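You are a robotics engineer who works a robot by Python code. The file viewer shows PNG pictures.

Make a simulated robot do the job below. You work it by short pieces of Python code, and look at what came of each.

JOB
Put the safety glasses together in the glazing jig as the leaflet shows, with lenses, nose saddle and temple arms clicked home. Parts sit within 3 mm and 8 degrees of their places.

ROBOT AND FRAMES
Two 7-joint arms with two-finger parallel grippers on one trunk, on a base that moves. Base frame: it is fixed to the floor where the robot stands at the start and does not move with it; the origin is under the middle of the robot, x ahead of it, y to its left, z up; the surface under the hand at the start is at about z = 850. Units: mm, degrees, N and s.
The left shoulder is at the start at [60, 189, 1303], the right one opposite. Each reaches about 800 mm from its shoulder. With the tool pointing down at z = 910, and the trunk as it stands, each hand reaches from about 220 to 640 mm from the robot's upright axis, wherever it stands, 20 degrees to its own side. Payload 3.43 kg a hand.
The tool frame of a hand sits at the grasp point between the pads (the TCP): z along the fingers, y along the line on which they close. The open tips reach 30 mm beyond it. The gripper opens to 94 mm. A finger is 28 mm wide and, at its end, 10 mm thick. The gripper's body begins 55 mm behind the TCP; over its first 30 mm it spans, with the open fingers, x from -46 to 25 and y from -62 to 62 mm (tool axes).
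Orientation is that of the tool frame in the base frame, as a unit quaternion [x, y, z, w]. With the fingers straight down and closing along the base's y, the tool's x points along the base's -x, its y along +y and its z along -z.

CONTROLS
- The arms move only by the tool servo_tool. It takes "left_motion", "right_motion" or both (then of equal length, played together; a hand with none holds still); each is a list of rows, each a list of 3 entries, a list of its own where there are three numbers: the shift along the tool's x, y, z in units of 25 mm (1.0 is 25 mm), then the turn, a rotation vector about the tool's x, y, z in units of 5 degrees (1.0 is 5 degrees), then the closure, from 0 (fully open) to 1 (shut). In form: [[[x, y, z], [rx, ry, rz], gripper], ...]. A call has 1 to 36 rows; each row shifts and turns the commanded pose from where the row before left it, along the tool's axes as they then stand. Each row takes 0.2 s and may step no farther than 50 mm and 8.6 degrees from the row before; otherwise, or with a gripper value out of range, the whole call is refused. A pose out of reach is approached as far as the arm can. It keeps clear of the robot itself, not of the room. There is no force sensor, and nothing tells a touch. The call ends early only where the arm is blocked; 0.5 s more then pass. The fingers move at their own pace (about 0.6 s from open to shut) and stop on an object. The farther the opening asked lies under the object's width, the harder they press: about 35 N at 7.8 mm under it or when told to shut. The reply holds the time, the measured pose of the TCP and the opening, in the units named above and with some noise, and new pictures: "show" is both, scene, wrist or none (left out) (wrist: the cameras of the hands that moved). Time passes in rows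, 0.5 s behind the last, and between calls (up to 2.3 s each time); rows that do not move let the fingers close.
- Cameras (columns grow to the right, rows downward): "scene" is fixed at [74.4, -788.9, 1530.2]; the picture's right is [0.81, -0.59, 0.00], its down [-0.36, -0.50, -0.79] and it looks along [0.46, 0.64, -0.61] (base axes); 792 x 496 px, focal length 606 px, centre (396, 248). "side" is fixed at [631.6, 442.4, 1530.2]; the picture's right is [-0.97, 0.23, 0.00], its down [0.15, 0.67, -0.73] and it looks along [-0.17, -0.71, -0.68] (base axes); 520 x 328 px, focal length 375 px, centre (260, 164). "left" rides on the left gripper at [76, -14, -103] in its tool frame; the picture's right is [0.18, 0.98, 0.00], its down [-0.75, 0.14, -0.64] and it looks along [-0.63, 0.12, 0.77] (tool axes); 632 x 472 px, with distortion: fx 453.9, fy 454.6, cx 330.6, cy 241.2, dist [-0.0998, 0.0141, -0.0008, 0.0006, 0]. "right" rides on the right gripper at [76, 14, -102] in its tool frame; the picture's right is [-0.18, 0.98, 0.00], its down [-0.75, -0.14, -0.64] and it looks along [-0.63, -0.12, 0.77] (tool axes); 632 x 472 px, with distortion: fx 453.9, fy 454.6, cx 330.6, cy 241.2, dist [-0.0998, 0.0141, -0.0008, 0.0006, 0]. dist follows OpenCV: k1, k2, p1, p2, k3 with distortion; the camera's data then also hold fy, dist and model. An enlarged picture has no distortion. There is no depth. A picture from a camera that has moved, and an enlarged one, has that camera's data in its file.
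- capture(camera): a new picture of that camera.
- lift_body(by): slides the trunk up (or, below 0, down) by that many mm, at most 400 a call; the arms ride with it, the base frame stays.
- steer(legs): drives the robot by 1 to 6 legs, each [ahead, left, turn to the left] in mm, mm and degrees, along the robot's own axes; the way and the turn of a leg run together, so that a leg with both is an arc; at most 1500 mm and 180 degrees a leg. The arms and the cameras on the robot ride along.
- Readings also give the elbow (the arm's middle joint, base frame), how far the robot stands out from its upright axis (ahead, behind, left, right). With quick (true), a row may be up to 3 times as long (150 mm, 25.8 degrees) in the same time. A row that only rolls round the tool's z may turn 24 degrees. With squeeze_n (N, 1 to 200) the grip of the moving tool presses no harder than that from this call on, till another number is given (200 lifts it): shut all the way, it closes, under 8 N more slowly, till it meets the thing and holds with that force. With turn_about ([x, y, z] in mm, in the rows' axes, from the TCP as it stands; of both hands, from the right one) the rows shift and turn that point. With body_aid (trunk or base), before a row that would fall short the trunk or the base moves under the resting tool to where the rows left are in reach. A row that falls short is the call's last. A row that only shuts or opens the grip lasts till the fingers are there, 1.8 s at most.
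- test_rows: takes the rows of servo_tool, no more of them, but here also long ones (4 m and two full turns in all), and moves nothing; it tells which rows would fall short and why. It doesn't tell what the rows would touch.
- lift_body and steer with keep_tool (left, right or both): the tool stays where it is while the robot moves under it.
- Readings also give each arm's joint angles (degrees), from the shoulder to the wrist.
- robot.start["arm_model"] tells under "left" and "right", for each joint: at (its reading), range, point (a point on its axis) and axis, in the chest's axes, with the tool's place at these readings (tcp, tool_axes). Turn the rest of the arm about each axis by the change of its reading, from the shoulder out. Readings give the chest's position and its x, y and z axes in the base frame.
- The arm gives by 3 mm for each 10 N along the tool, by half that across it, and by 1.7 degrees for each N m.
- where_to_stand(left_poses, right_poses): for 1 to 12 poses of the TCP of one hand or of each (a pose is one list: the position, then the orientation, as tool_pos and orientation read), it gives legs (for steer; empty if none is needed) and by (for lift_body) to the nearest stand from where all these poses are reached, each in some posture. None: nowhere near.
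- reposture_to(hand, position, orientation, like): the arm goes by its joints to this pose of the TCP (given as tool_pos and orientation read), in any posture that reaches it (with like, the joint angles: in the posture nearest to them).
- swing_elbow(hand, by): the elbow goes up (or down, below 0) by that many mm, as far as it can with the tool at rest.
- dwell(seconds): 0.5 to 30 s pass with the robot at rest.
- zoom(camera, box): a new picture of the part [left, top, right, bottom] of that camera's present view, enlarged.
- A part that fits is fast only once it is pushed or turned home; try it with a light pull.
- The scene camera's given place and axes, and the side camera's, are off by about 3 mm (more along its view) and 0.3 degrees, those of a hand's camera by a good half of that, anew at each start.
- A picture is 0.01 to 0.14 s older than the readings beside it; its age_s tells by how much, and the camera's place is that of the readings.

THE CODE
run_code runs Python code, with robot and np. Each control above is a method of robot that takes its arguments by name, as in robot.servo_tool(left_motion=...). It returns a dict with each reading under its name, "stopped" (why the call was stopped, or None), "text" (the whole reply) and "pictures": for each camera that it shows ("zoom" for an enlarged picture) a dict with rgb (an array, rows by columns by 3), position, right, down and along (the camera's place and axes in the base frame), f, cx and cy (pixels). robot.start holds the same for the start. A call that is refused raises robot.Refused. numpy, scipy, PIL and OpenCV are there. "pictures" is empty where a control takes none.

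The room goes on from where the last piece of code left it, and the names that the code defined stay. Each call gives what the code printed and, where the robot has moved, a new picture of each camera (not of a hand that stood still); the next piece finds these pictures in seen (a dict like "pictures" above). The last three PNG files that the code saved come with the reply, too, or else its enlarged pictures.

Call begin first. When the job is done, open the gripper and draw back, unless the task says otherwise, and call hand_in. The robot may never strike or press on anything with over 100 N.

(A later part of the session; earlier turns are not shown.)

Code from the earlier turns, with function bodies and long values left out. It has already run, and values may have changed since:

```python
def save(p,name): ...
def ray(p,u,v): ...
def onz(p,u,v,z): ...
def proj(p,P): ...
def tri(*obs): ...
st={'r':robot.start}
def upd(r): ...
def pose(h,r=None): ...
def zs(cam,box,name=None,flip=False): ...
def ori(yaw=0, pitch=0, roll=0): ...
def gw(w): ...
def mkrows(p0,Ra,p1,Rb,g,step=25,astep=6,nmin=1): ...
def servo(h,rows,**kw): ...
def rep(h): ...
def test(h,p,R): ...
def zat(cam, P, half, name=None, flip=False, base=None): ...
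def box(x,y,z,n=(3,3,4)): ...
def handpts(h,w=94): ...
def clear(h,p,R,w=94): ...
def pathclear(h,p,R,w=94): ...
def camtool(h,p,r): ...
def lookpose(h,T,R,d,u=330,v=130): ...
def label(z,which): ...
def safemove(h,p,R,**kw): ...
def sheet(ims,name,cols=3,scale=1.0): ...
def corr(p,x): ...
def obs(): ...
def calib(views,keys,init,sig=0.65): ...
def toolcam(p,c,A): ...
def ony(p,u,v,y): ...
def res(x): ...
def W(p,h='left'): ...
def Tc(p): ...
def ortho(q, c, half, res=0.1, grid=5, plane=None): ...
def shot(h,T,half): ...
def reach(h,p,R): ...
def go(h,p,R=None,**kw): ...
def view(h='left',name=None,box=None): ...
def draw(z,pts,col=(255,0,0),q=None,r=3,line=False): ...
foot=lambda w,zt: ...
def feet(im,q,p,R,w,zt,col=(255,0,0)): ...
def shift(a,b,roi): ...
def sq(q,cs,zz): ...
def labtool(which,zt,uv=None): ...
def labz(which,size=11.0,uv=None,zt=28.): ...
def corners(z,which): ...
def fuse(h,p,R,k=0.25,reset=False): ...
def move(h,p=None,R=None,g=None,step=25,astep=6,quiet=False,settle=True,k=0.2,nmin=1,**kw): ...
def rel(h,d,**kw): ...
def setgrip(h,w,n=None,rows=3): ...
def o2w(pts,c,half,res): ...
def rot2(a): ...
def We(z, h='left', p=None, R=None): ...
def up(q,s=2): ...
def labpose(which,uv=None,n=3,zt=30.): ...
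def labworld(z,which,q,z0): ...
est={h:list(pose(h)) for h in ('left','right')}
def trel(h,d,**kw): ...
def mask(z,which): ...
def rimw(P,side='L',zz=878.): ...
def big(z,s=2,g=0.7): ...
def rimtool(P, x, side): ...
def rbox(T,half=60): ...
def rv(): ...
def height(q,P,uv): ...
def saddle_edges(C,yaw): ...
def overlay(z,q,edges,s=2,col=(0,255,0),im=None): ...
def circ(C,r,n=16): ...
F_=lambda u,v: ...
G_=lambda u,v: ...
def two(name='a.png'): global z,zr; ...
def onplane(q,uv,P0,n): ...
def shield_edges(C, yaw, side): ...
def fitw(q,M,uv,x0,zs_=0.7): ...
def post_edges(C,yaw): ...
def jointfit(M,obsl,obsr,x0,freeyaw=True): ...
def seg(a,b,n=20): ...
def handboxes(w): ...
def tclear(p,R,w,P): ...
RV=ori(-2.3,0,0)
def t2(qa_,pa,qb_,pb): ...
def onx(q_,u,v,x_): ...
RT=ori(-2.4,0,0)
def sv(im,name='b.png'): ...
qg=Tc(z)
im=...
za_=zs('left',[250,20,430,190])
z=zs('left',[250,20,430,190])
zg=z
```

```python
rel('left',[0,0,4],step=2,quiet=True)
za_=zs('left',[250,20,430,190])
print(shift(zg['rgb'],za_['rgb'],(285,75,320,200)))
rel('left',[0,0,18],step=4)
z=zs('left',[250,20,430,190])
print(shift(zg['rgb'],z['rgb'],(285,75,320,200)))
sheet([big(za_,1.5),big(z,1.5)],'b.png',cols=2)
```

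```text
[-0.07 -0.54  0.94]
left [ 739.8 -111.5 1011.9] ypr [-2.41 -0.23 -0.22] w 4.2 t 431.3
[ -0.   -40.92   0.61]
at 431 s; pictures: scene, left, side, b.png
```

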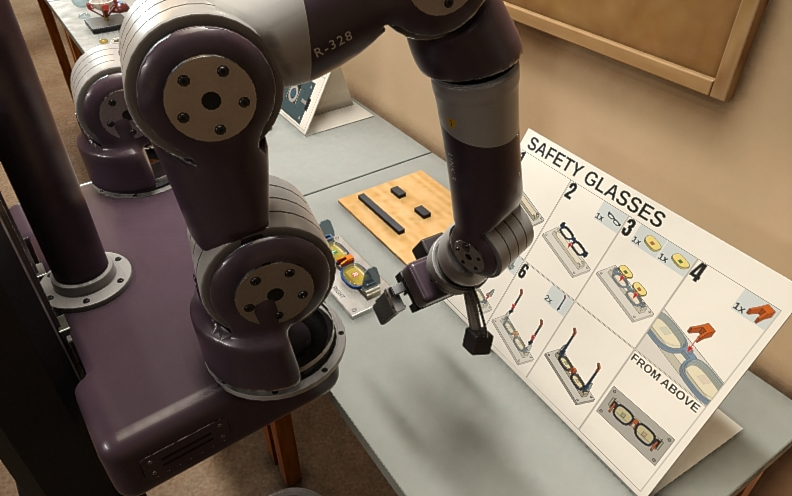

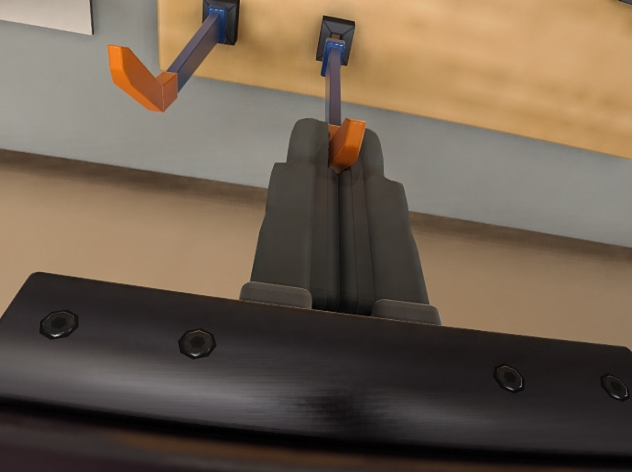

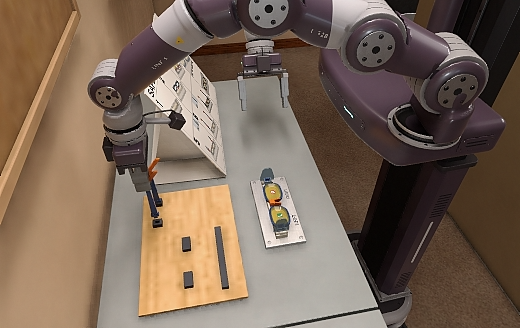

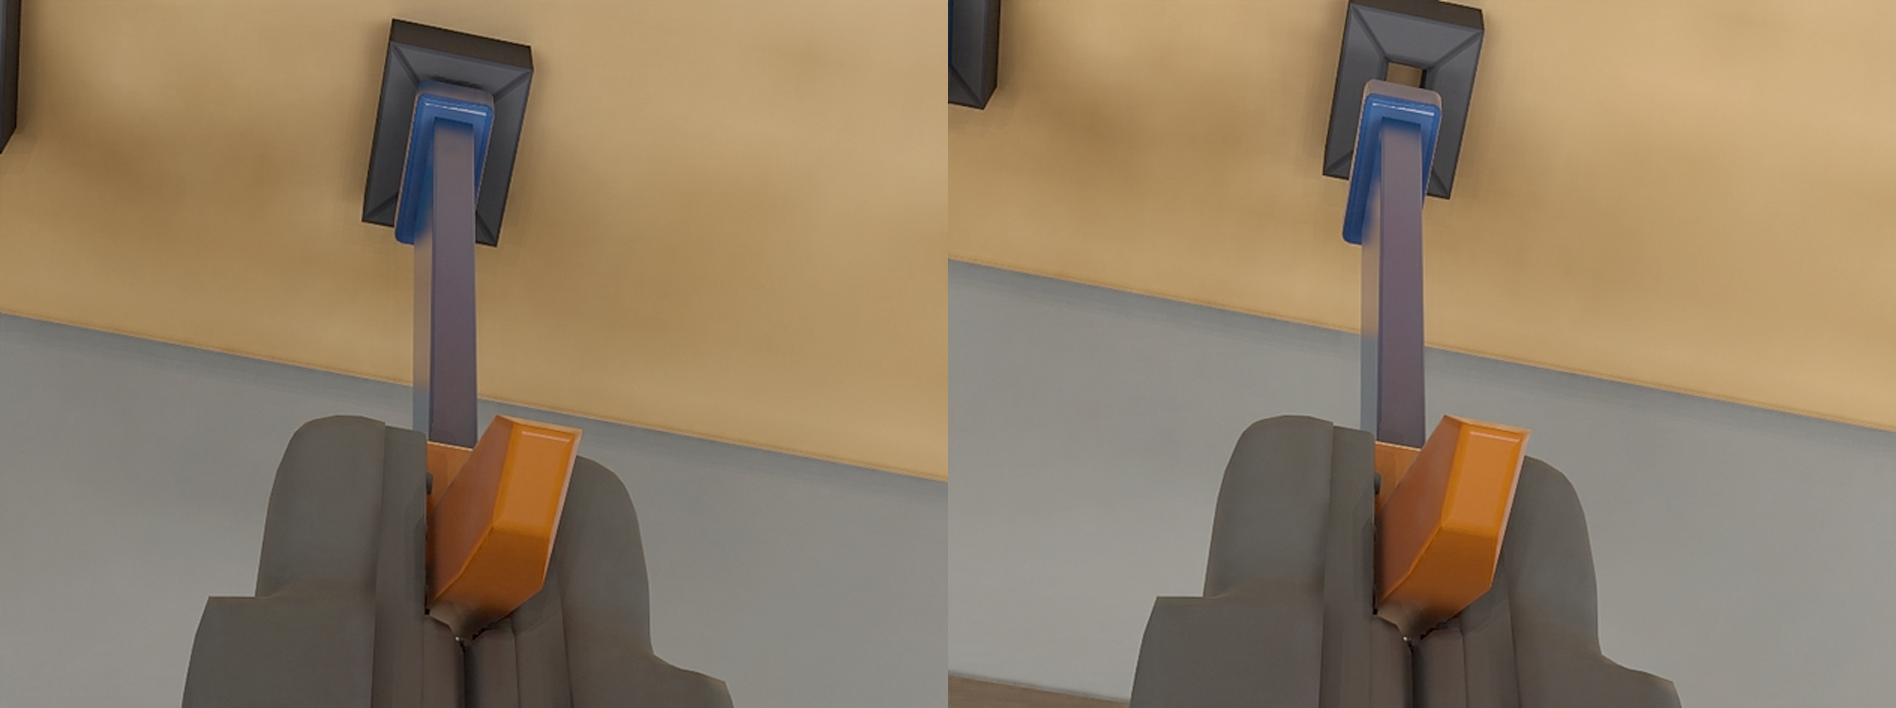

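```python
go('left',[700,-100,1040],RT,chk=False,step=15)
go('left',[560,-40,1065],RV,chk=False)
go('left',[480.6,-26,1055],RV,chk=False)
print(st['r']['left_joint angles'])
go('right',[430,-255,980],ori(80,-30,0))
zr=shot('right',[476.6,-25.9,915],70);z=zs('left',[270,0,400,97])
sheet([big(z,1.5),big({'rgb':zr['rgb'][::-1,::-1]},1.5)],'b.png',cols=2)
```

```text
left [ 699.2 -100.7 1039.3] ypr [-2.41 -0.23 -0.22] w 4.2 t 432.7
left [ 561.2  -39.1 1065.6] ypr [-2.41  0.    0.11] w 4.2 t 434.7
left [ 480.2  -24.8 1054.1] ypr [-2.41  0.    0.11] w 4.2 t 436.1
[-0.3, 15.5, 10.2, 134.5, 0.0, 19.7, -2.3]
right [ 429.9 -255.9  979. ] ypr [ 79.88 -30.15   0.46] w 94.0 t 437.6
at 438 s; pictures: scene, right, left, side, b.png
```

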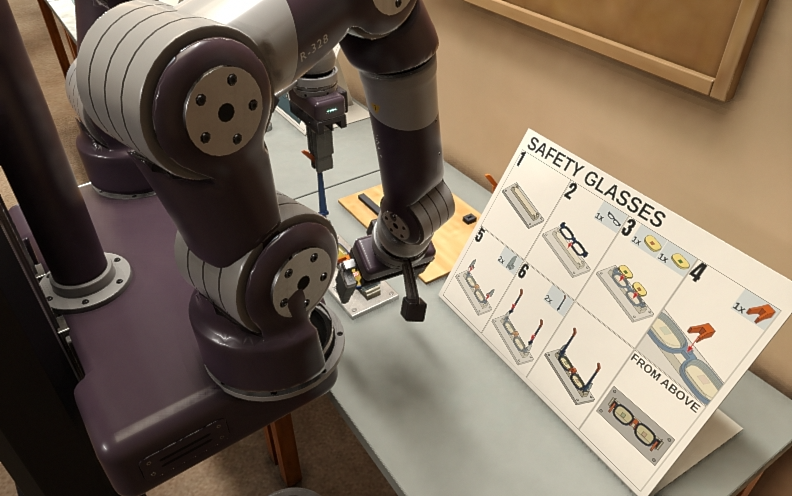

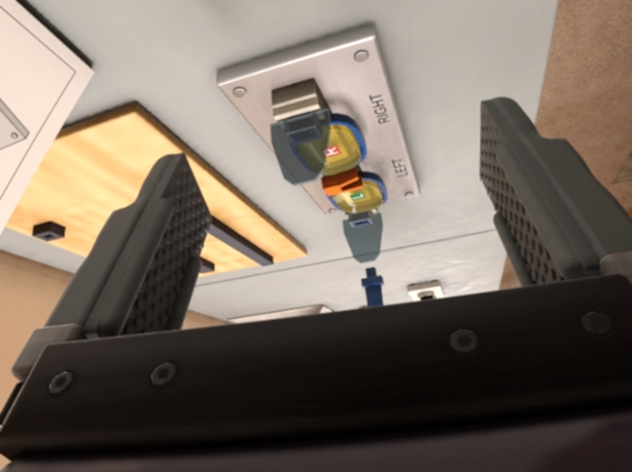

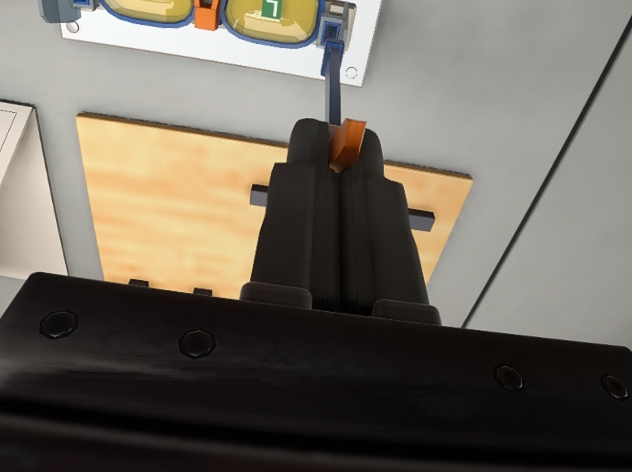

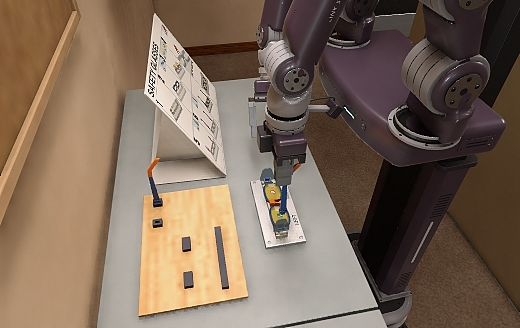

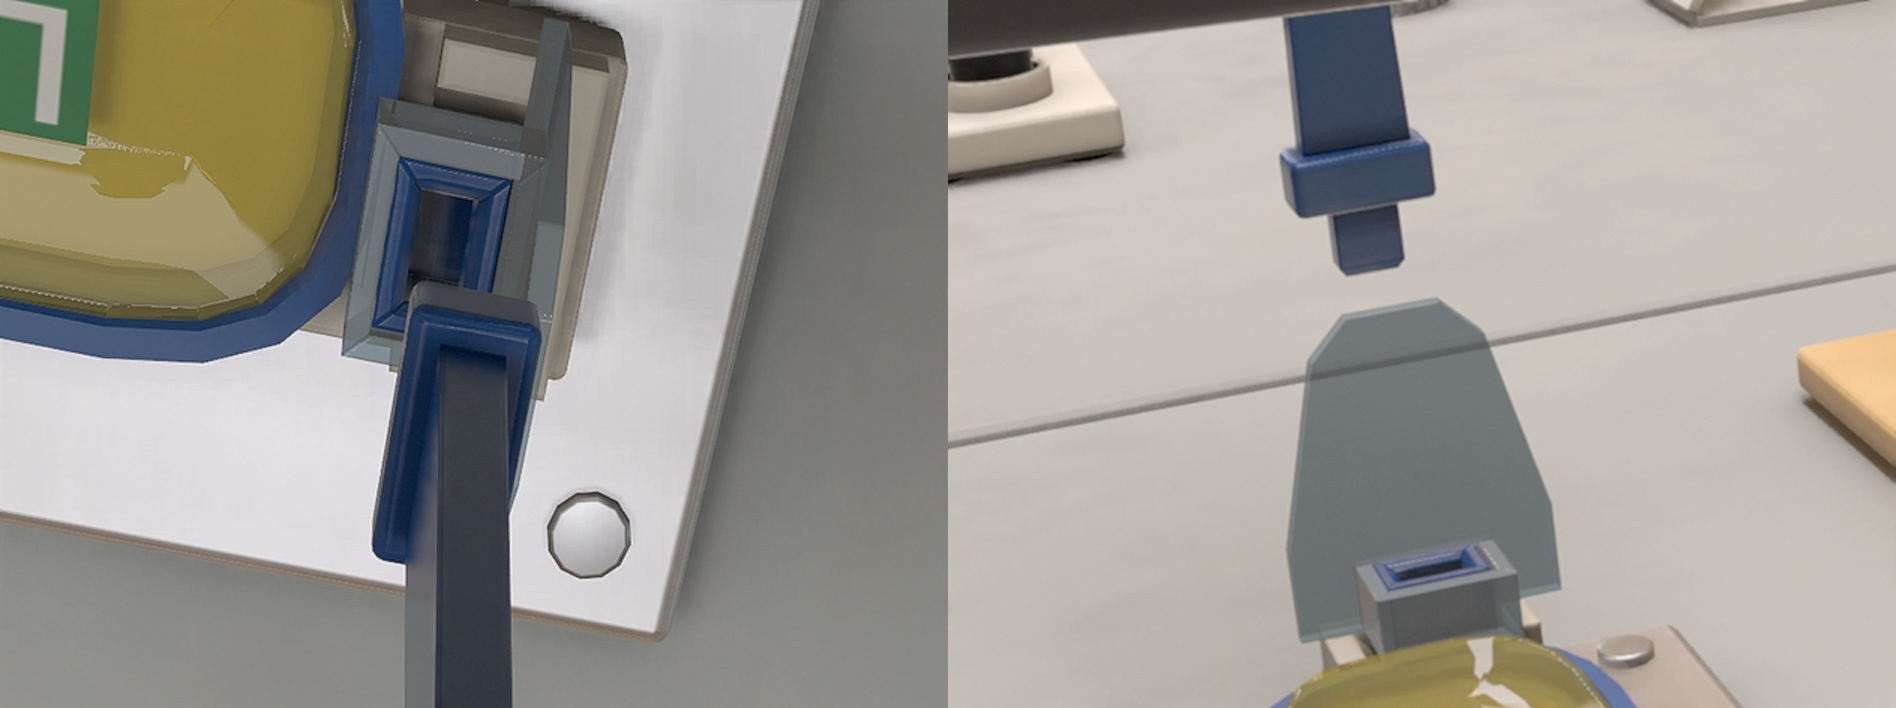

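```python
qt=up(Tc(z),1.5);qw=up(We(z),1.5)
shp=np.array([onz(qt,*p_,118.8) for p_ in [(417,307),(541,327),(372,559)]]);print('shoulder tool',shp.round(2))
sf=np.array([onz(qt,*p_,118.3) for p_ in [(441,345),(506,355)]]);print('shaft tool',sf.round(2))
pp_=np.array([onz(qw,*p_,887.7) for p_ in [(402,158),(513,180),(372,330)]]);print('post',pp_.round(2))
qr_=up(W(zr,'right'),1.5)
fl=lambda u,v:(948-1-(u-948),708-1-v)
for nm,p_,y_ in [('plug bl',(1346,275),-28),('plug br',(1404,267),-28),('plug tl',(1338,213),-28),('plug tr',(1397,205),-28),('sh bl',(1298,218),-30.3),('sh br',(1435,194),-30.3),('sh tl',(1291,168),-30.3),('sh tr',(1431,145),-30.3),('post nl',(1384,588),-30.3),('post nr',(1490,570),-30.3),('post fl',(1374,564),-21.4),('post fr',(1474,546),-21.4),('plate top l',(1343,318),-20.8),('plate top r',(1437,302),-20.8)]:
    print(nm,ony(qr_,*fl(*p_),y_).round(1))
print(est['left'][0])
```

```text
shoulder tool [[ 12.83  -4.18 118.8 ]
 [ 13.15   4.18 118.8 ]
 [ -4.21  -4.21 118.8 ]]
shaft tool [[ 10.9   -2.18 118.3 ]
 [ 11.1    2.21 118.3 ]]
post [[470.43 -30.54 887.7 ]
 [470.71 -21.63 887.7 ]
 [483.6  -31.15 887.7 ]]
plug bl [468.2 -28.  927.2]
plug br [475.3 -28.  926.8]
plug tl [468.3 -28.  934.9]
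plug tr [475.4 -28.  934.5]
sh bl [463.  -30.3 935.8]
sh br [479.6 -30.3 935.6]
sh tl [463.  -30.3 941.8]
sh tr [479.9 -30.3 941.5]
post nl [467.  -30.3 888. ]
post nr [480.5 -30.3 887.2]
post fl [468.  -21.4 887.7]
post fr [481.  -21.4 887.2]
plate top l [468.6 -20.8 919.8]
plate top r [480.5 -20.8 919.5]
[ 480.52  -25.76 1054.82]
at 438 s; pictures: none, as the robot has not moved
```

```python
rel('left',[2.4,-2.5,0],quiet=True)
rel('left',[0,0,-33],step=8)
bxr=rbox([474,-26,897],42);bxl=[280,10,390,92]
ims=two();sheet(ims,'b.png',cols=2)
zr2=shot('right',[474,-26,920],70);sv(big({'rgb':zr2['rgb'][::-1,::-1]},2),'c.png')
```

```text
left [ 483.3  -27.3 1023. ] ypr [-2.29 -0.11  0.  ] w 4.2 t 439.5
at 440 s; pictures: scene, left, side, b.png, c.png
```

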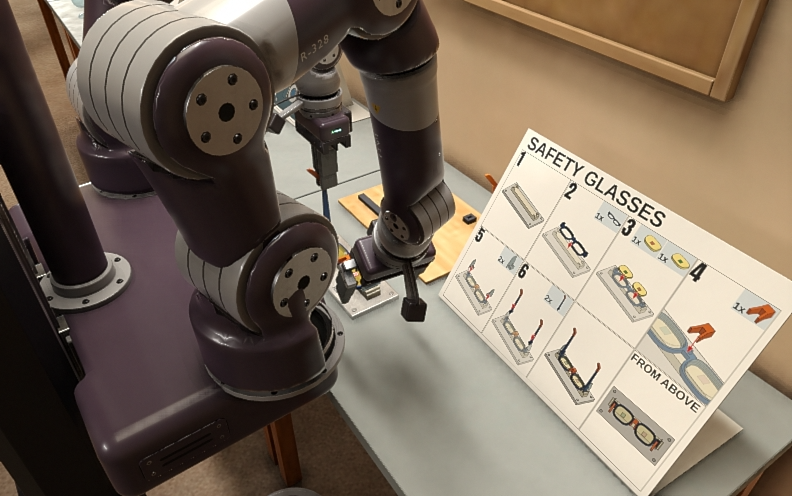

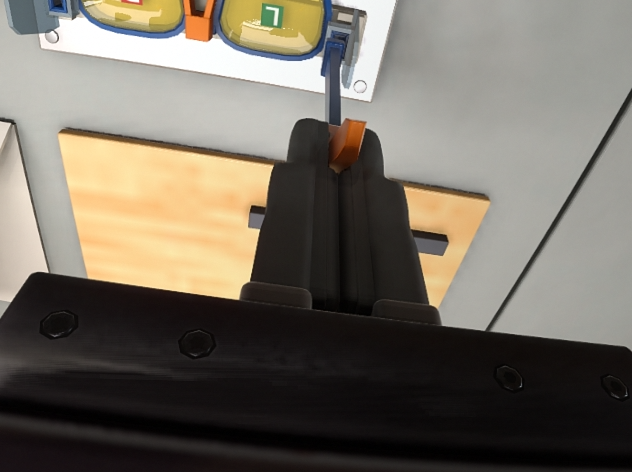

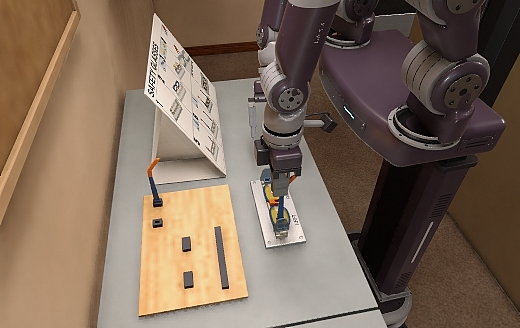

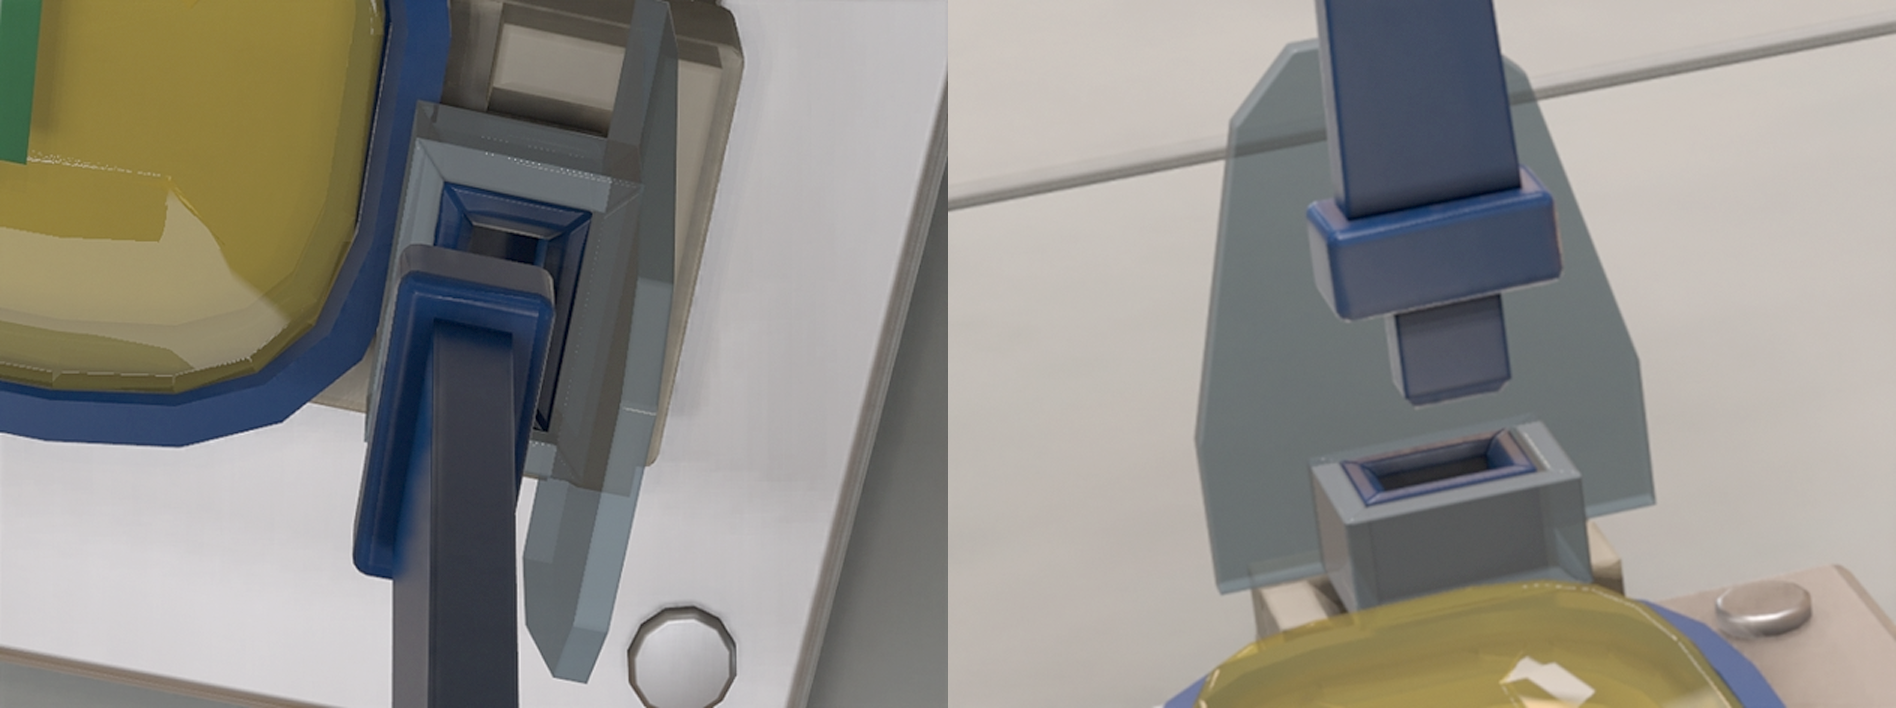

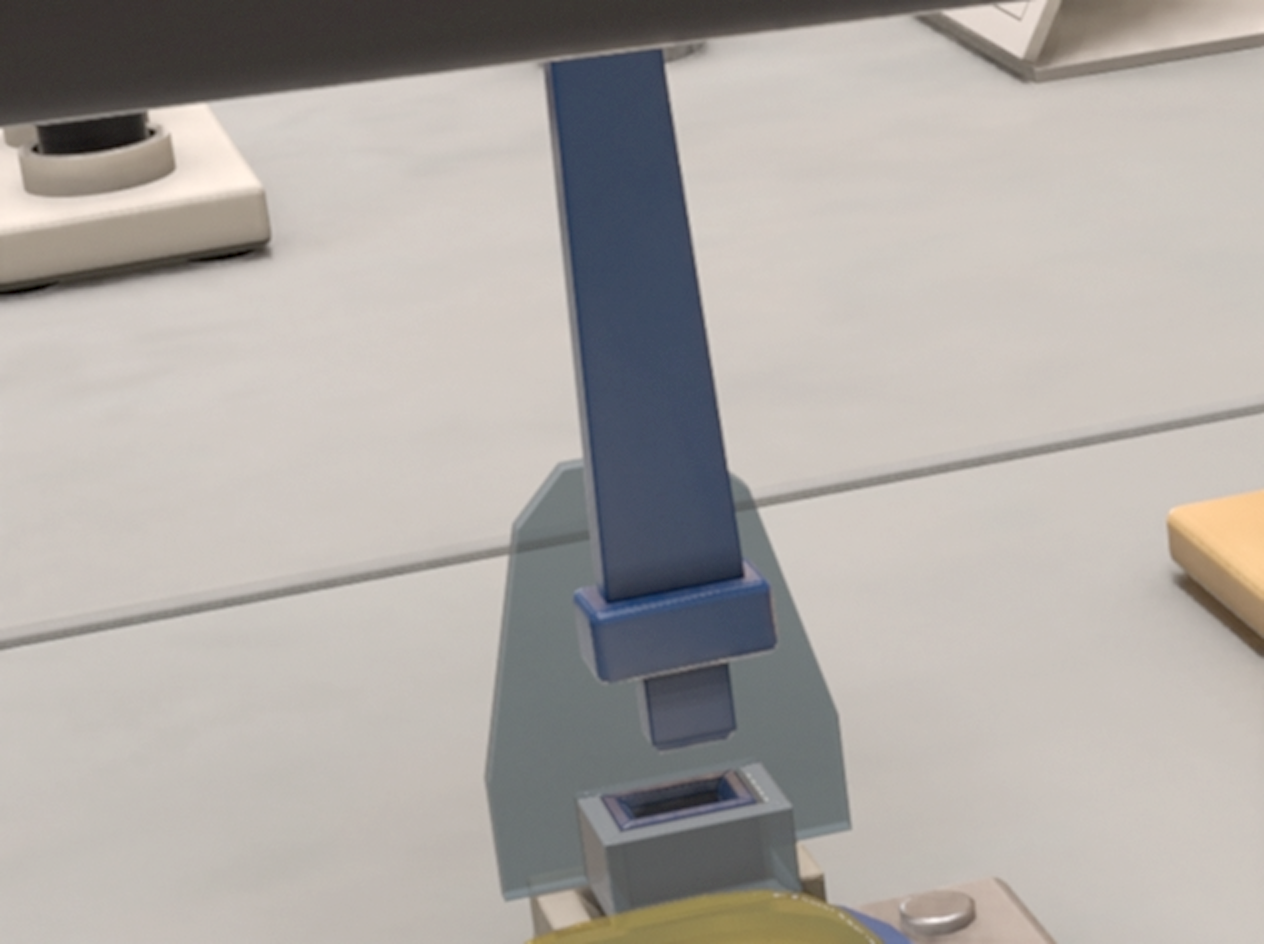

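```python
qt=up(Tc(z),1.5);qw=up(We(z),1.5);pe,Re=est['left']
ZS=113.5
shp=np.array([onz(qt,*p_,ZS+.4) for p_ in [(400,273),(555,298),(353,572)]]);shw=Re.apply(shp)+pe;print('shoulder',shw.round(2),((shw[1]+shw[2])/2).round(2))
sf=np.array([onz(qt,*p_,ZS) for p_ in [(435,319),(513,332)]]);print('shaft',(Re.apply(sf)+pe).round(2))
pp_=np.array([onz(qw,*p_,887.7) for p_ in [(443,183),(592,212),(549,432)]]);print('post',pp_.round(2),((pp_[0]+pp_[2])/2).round(2))
qr_=up(W(zr,'right'),1.5)
yc=-28.3
for nm,p_,y_ in [('plug bl',(1405,397),yc-1.8),('plug br',(1511,380),yc-1.8),('plug tl',(1399,315),yc-1.8),('plug tr',(1502,294),yc-1.8),('plug bottom',(1458,398),yc-1),('post nl',(1369,506),-30.7),('post nr',(1536,467),-30.7),('post fl',(1343,461),-21.8),('post fr',(1506,428),-21.8)]:
    print(nm,ony(qr_,*fl(*p_),y_).round(2))
q2_=up(W(zr2,'right'),2)
for p_ in [(551,65),(662,50),(606,600),(742,577)]: print(ony(q2_,1263-p_[0],943-p_[1],yc-2.1).round(2))
```

```text
shoulder [[468.53 -32.38 907.92]
 [468.55 -23.77 907.92]
 [485.11 -32.74 907.92]] [476.83 -28.25 907.92]
shaft [[470.51 -30.15 908.32]
 [470.55 -25.79 908.32]]
post [[468.91 -29.96 887.7 ]
 [469.19 -20.97 887.7 ]
 [482.11 -21.36 887.7 ]] [475.51 -25.66 887.7 ]
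plug bl [471.42 -30.1  895.46]
plug br [479.42 -30.1  894.99]
plug tl [471.79 -30.1  901.78]
plug tr [479.57 -30.1  901.71]
plug bottom [475.5  -29.3  894.18]
post nl [467.55 -30.7  887.96]
post nr [480.32 -30.7  888.09]
post fl [467.93 -21.8  888.23]
post fr [480.59 -21.8  887.99]
[470.57 -30.4  958.69]
[480.44 -30.4  958.37]
[468.95 -30.4  910.08]
[481.68 -30.4  909.6 ]
at 440 s; pictures: none, as the robot has not moved
```

```python
rel('left',[-1.4,2.4,-4],quiet=True)
ims=two()
qw=We(z)
pp0=post_edges(np.array([475.5,-25.66,887.7]),-2.3)
ims[0]=overlay(z,qw,pp0,1.5)
sheet(ims,'b.png',cols=2)
```

```text
at 440 s; pictures: scene, left, side, b.png
```

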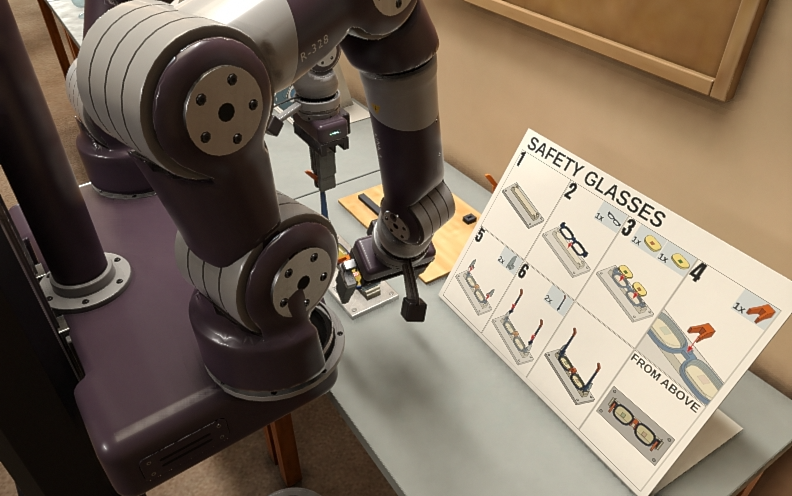

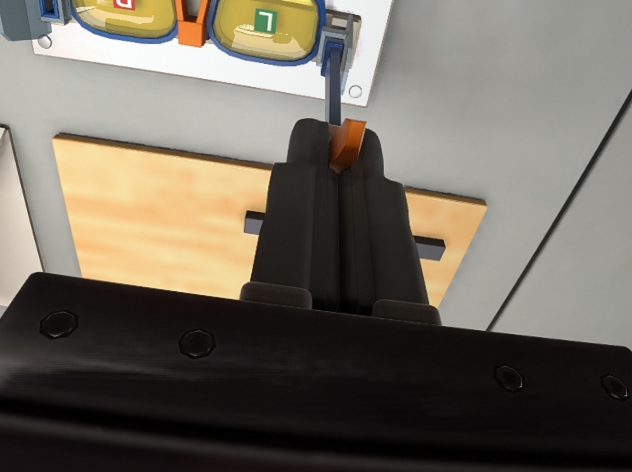

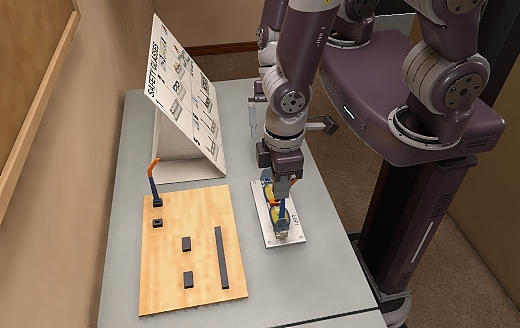

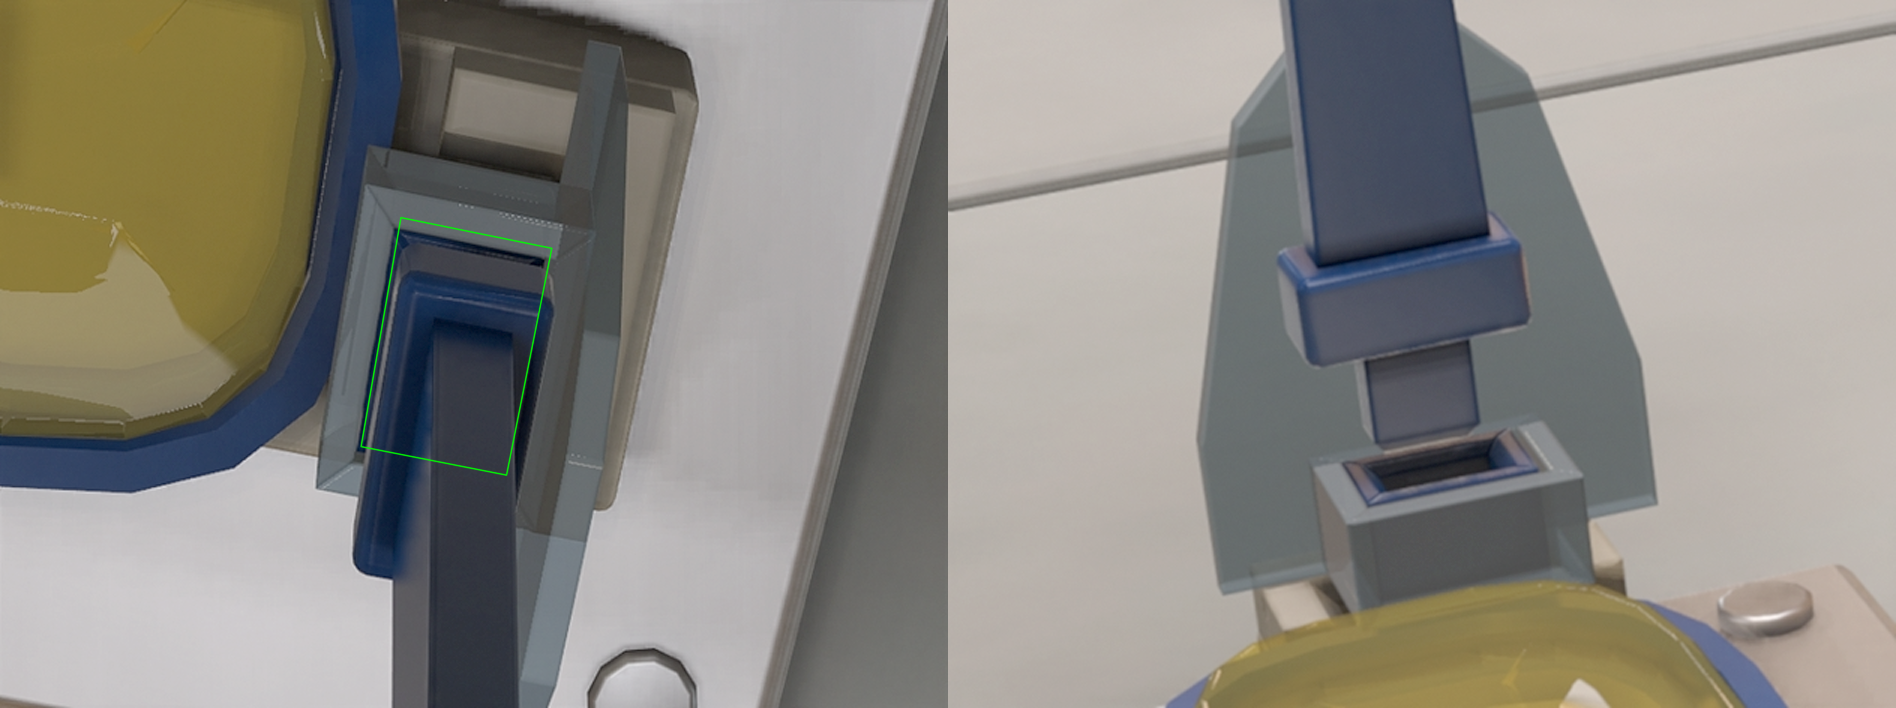

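```python
rel('left',[0.6,-0.1,0],quiet=True)
a0=rv();l0_=zs('left',bxl)['rgb']
def trk():
    a1=rv();l1=zs('left',bxl)['rgb']
    print(est['left'][0][2].round(1),'read',pose('left')[0][2],'shoulder',shift(a0,a1,(215,135,395,215)),'collar',shift(a0,a1,(240,345,440,400)),'plate',shift(a0,a1,(160,70,215,300)),'inhand',shift(l0_,l1,(270,185,365,260)))
    return a1
outs=[a0]
for i in range(4):
    rel('left',[0,0,-2],quiet=True);outs.append(trk())
ims=two();sheet(ims,'b.png',cols=2)
```

```text
1015.8 read 1015.7 shoulder [ 8.2  16.21  0.97] collar [ 0.24 -0.2   1.  ] plate [0.09 0.   1.  ] inhand [-0.03  0.09  1.  ]
1013.8 read 1014.5 shoulder [ 7.39 32.63  0.97] collar [0.69 0.66 0.99] plate [ 0.53 -0.24  1.  ] inhand [-0.02  0.09  0.99]
1011.8 read 1012.2 shoulder [ 7.07 50.23  0.97] collar [-1.87  1.42  0.99] plate [-2.62  0.76  1.  ] inhand [0.02 0.02 0.99]
1009.8 read 1009.5 shoulder [12.   64.41  0.98] collar [0.28 2.57 0.98] plate [-0.42 -0.1   1.  ] inhand [0.08 0.09 0.99]
at 443 s; pictures: scene, left, side, b.png
```

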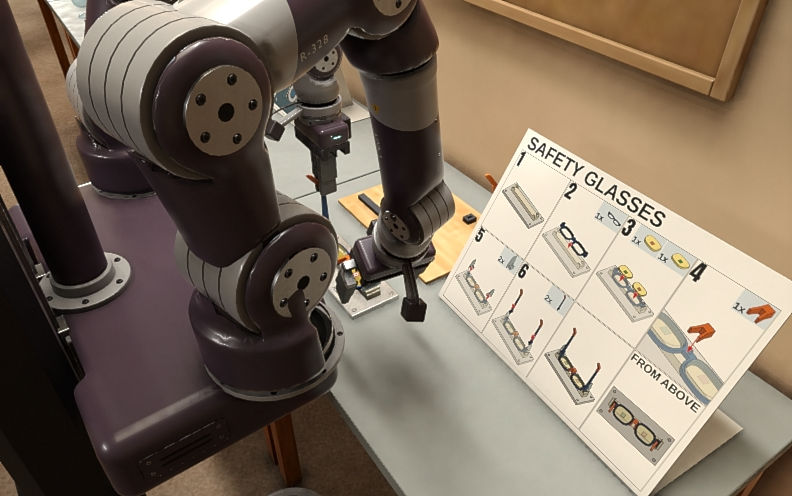

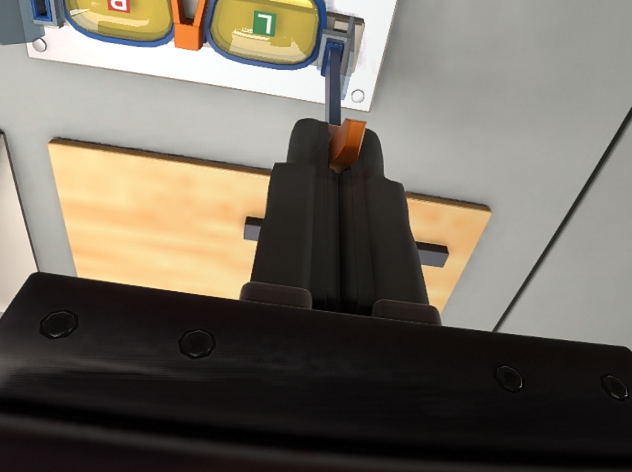

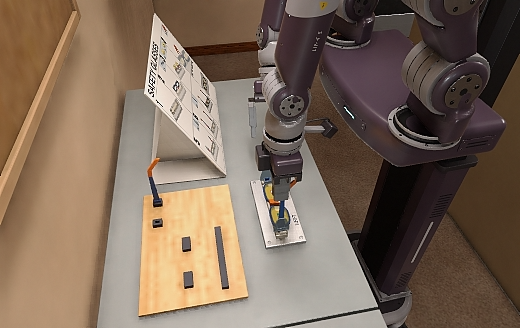

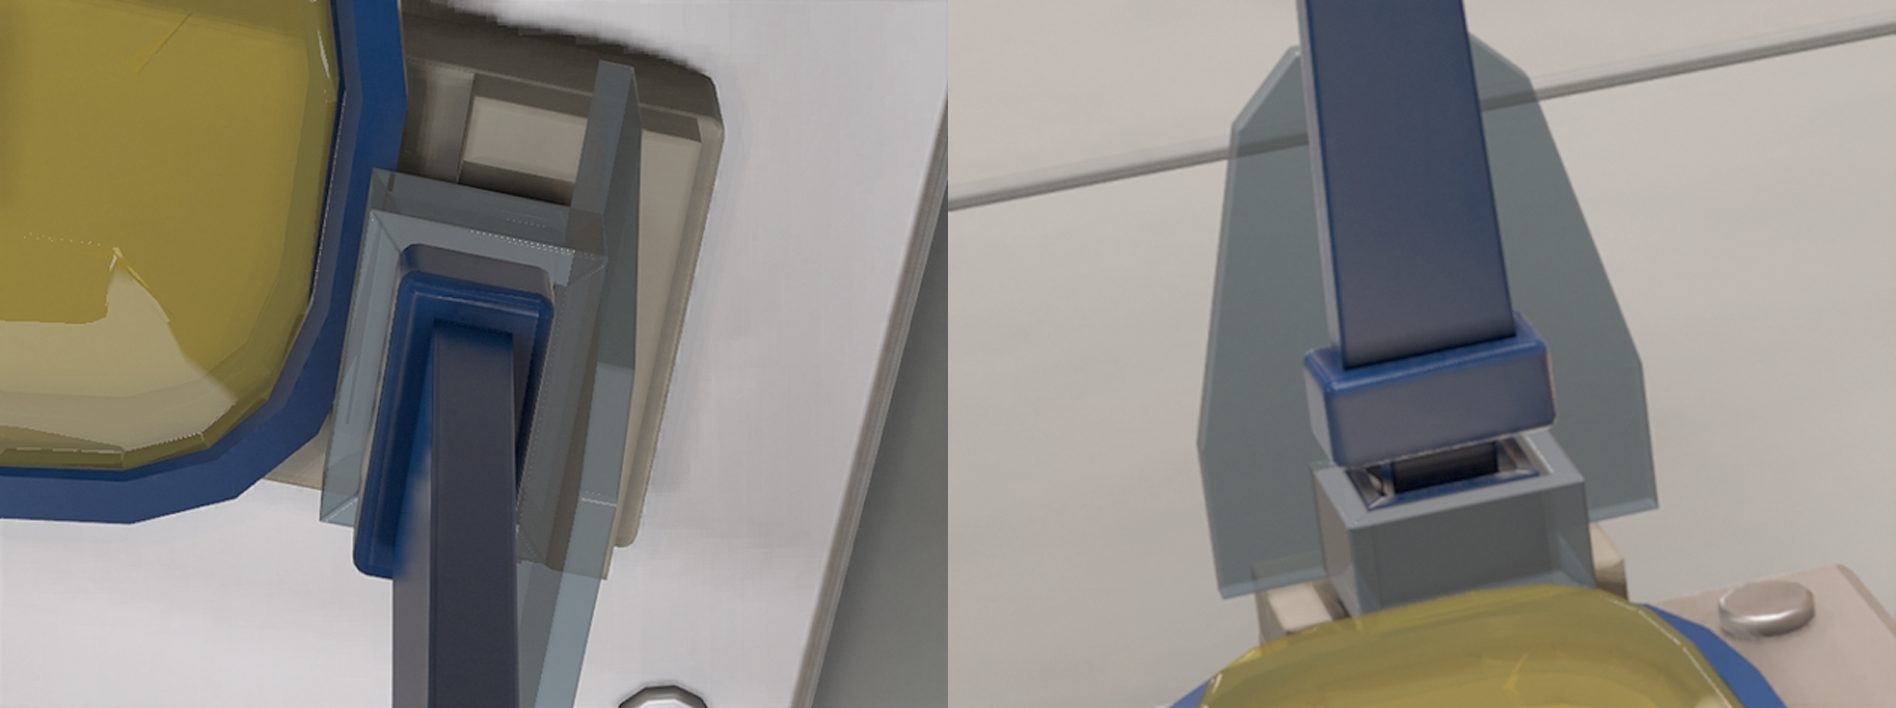

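```python
for i in range(6):
    rel('left',[0,0,-1.3],quiet=True);outs.append(trk())
ims=two();sheet(ims,'b.png',cols=2)
```

```text
1008.5 read 1007.5 shoulder [17.67 79.71  0.96] collar [0.94 2.02 0.99] plate [ 0.51 -0.38  1.  ] inhand [0.13 0.12 0.98]
1007.2 read 1007.2 shoulder [16.97 87.15  0.96] collar [1.88 1.77 0.99] plate [ 1.62 -0.38  1.  ] inhand [ 0.41 -0.01  0.98]
1005.9 read 1007.2 shoulder [18.64 88.18  0.97] collar [3.44 2.52 0.99] plate [3.35 0.43 1.  ] inhand [0.68 0.15 0.98]
1004.6 read 1007.2 shoulder [19.94 87.84  0.96] collar [4.78 2.24 0.99] plate [ 4.73 -0.13  1.  ] inhand [1.34 0.29 0.98]
  deviation left [0.2 0.1 3.9] [ 0.02 -0.    0.08]
1003.3 read 1007.2 shoulder [22.35 87.82  0.95] collar [6.92 2.15 0.99] plate [7.37 0.42 1.  ] inhand [0.27 0.08 0.98]
  deviation left [0.3 0.1 5.2] [0.03 0.11 0.08]
1002.0 read 1007.2 shoulder [24.47 88.04  0.95] collar [8.88 2.36 0.99] plate [9.33 0.57 1.  ] inhand [0.06 0.03 0.98]
at 446 s; pictures: scene, side, b.png
```

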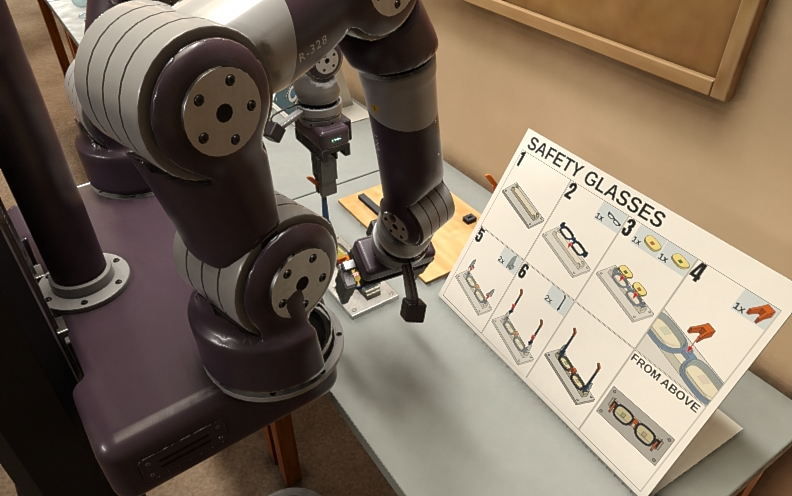

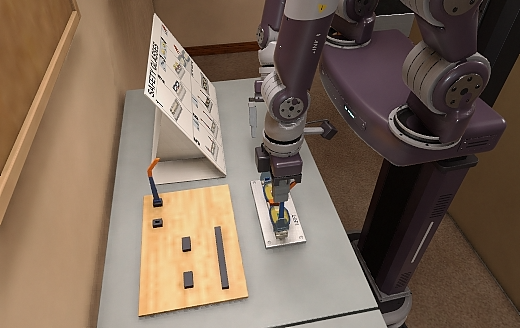

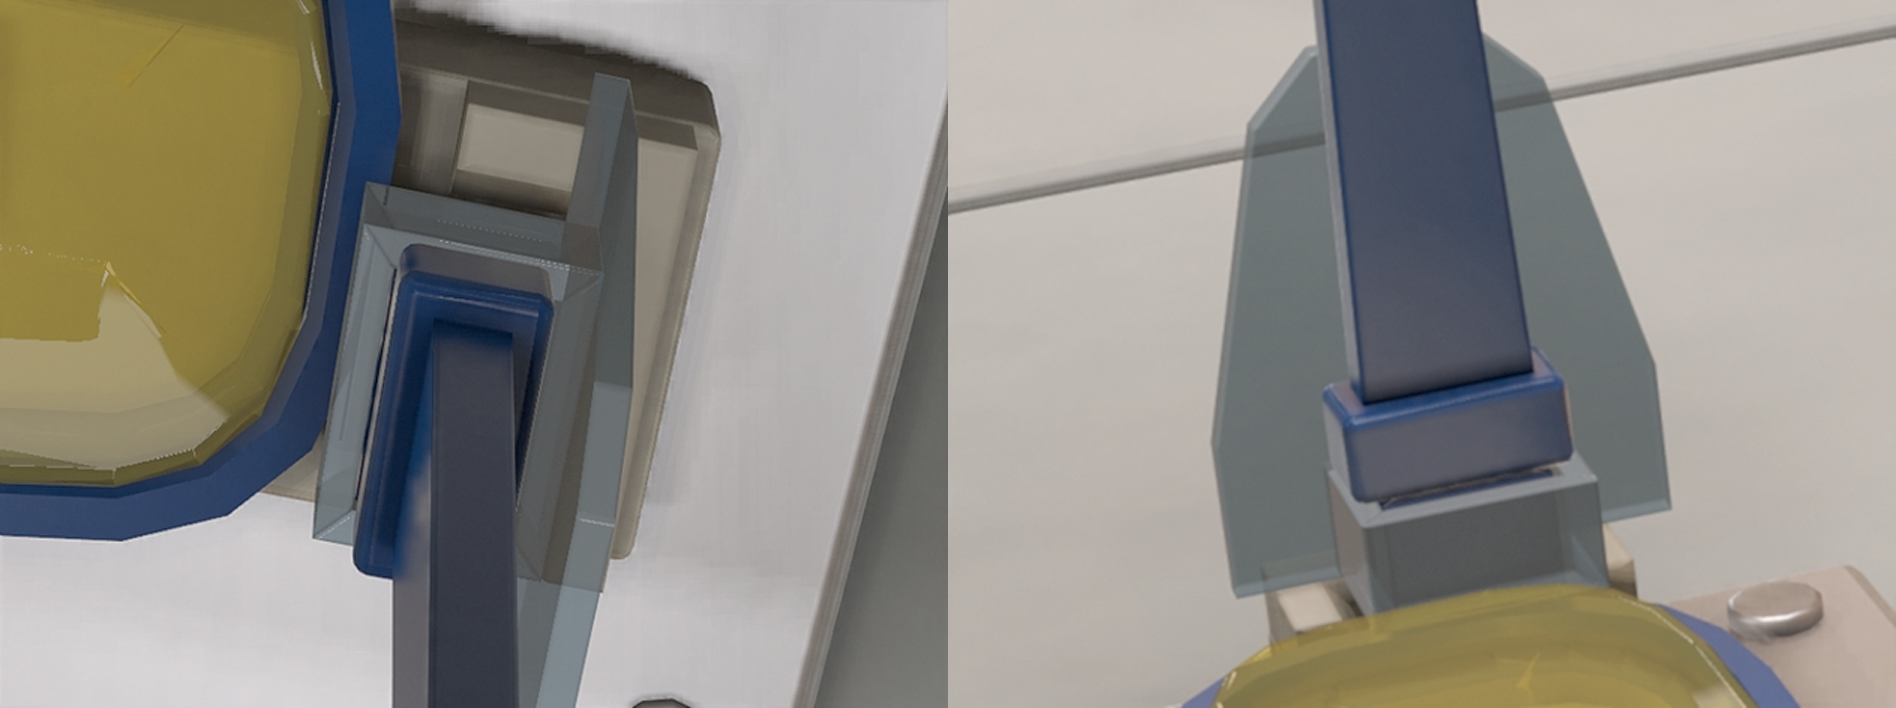

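```python
for i in range(2):
    rel('left',[0,0,-1.3],quiet=True);outs.append(trk())
rel('left',[0,0,7.8],quiet=True,step=3);r0_=trk()
for i in range(2):
    rel('left',[0,0,1.2],quiet=True);r1_=trk()
sheet([big({'rgb':r0_},1.5),big({'rgb':r1_},1.5)],'b.png',cols=2)
```

```text
deviation left [-0.  -0.3  6.5] [-0.21 -0.11 -0.03]
1000.7 read 1007.2 shoulder [26.02 88.89  0.95] collar [10.54  3.16  0.99] plate [10.94  0.72  1.  ] inhand [-0.24 -0.02  0.98]
  deviation left [-0.1  0.1  7.7] [ 0.02 -0.23  0.08]
999.4 read 1007.1 shoulder [26.6  88.43  0.95] collar [11.35  2.52  0.99] plate [11.78  0.48  1.  ] inhand [0.15 0.07 0.98]
1007.2 read 1007.9 shoulder [18.28 89.69  0.95] collar [3.19 4.17 0.99] plate [3.22 1.72 1.  ] inhand [-0.43 -0.01  0.98]
1008.4 read 1010.0 shoulder [13.58 76.44  0.95] collar [-1.18 -7.65  0.9 ] plate [-3.03  1.57  0.99] inhand [-0.3   0.03  0.98]
1009.6 read 1010.0 shoulder [12.   78.06  0.96] collar [-2.77 -6.15  0.93] plate [-4.39  0.99  0.99] inhand [0.   0.01 0.99]
at 450 s; pictures: scene, side, b.png
```

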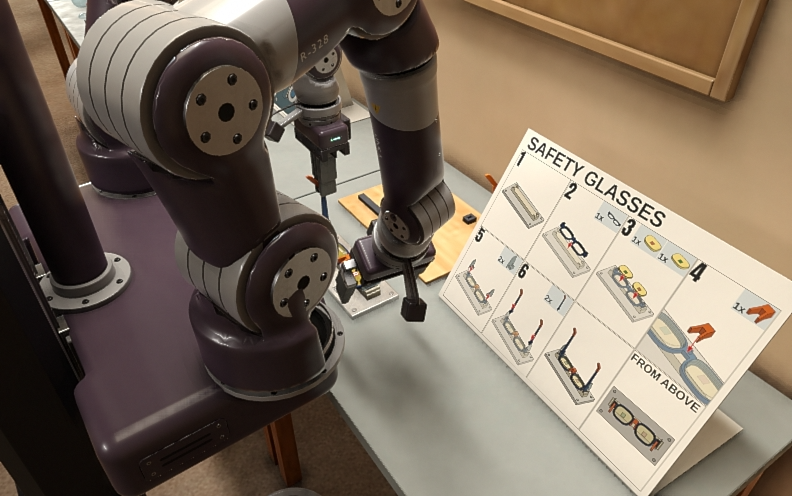

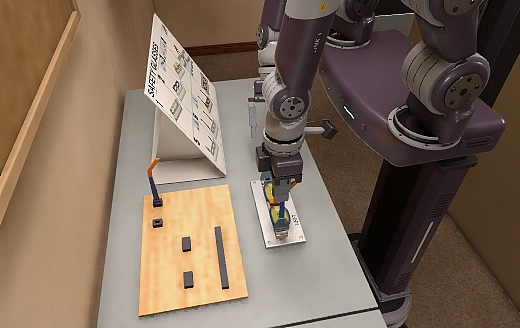

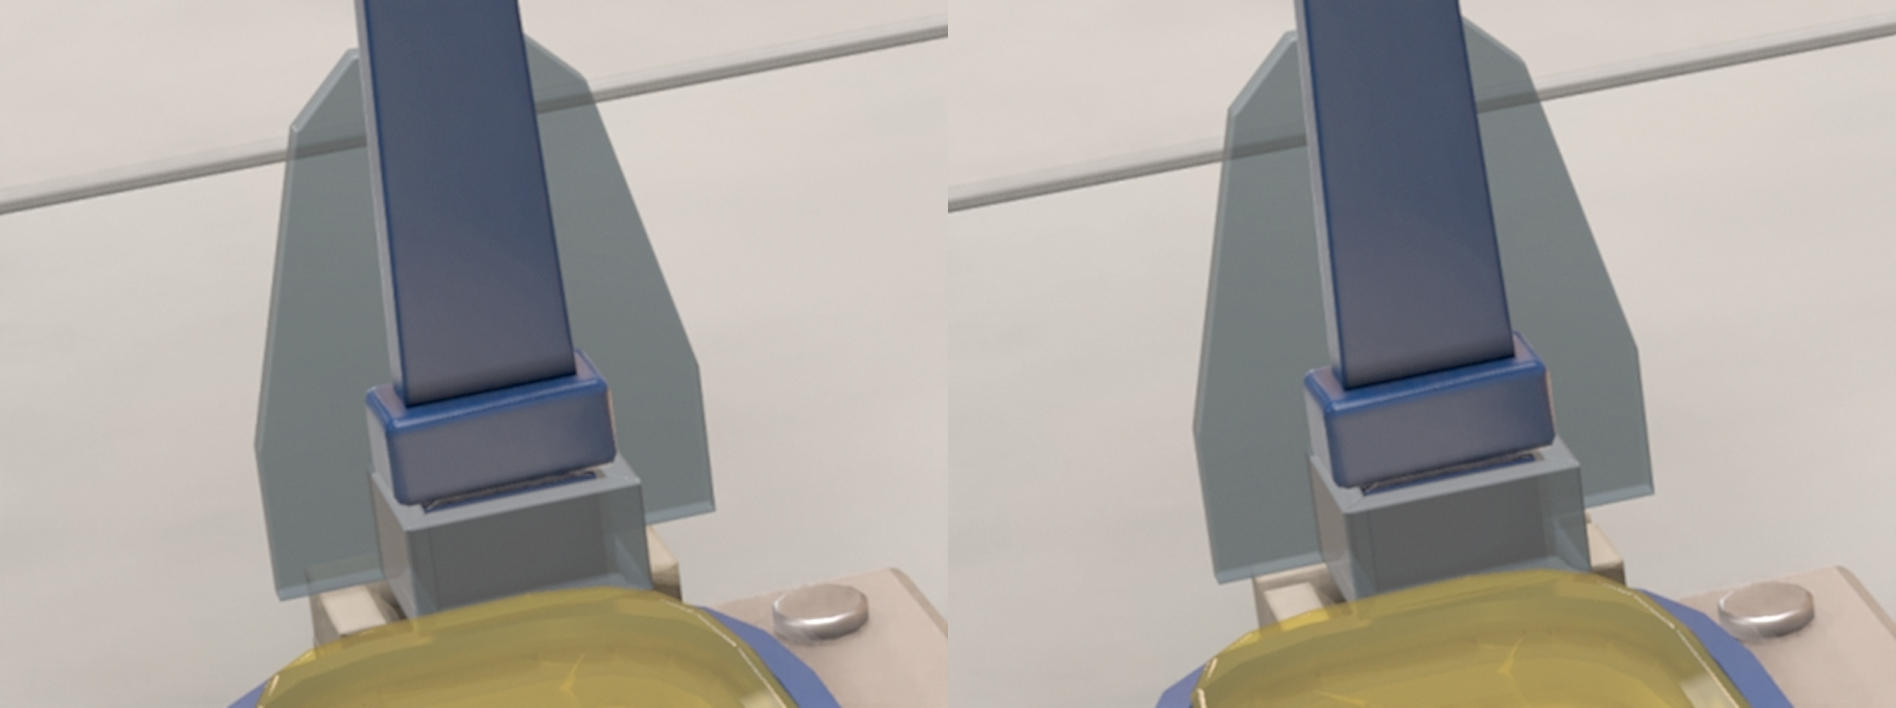

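```python
rel('left',[0,0,-4.2],quiet=True,step=1.5);trk()
rel('left',[0,0,1.6],quiet=True);trk()
pSeat1=est['left'][0].copy()
setgrip('left',20)
r0_=rv()
rel('left',[0,0,55],step=10)
r1_=rv();print(shift(r0_,r1_,(235,230,400,400)))
zr2=shot('right',[474,-26,920],90)
sheet([big({'rgb':r1_},1.5),big({'rgb':zr2['rgb'][::-1,::-1]},1.5)],'b.png',cols=2)
```

```text
1005.4 read 1008.2 shoulder [19.31 86.51  0.95] collar [3.66 0.93 1.  ] plate [3.98 0.74 1.  ] inhand [0.   0.06 0.98]
1007.0 read 1008.2 shoulder [18.98 85.69  0.96] collar [3.35 0.02 1.  ] plate [ 3.65 -0.16  1.  ] inhand [0.83 0.16 0.98]
left [ 481.8  -27.  1006.2] ypr [-2.29  0.12  0.11] w 20.8 t 452.2
left [ 482.8  -25.3 1062.1] ypr [-2.29  0.    0.11] w 20.8 t 453.9
[ 2.43 -0.17  0.99]
at 454 s; pictures: scene, left, side, b.png
```

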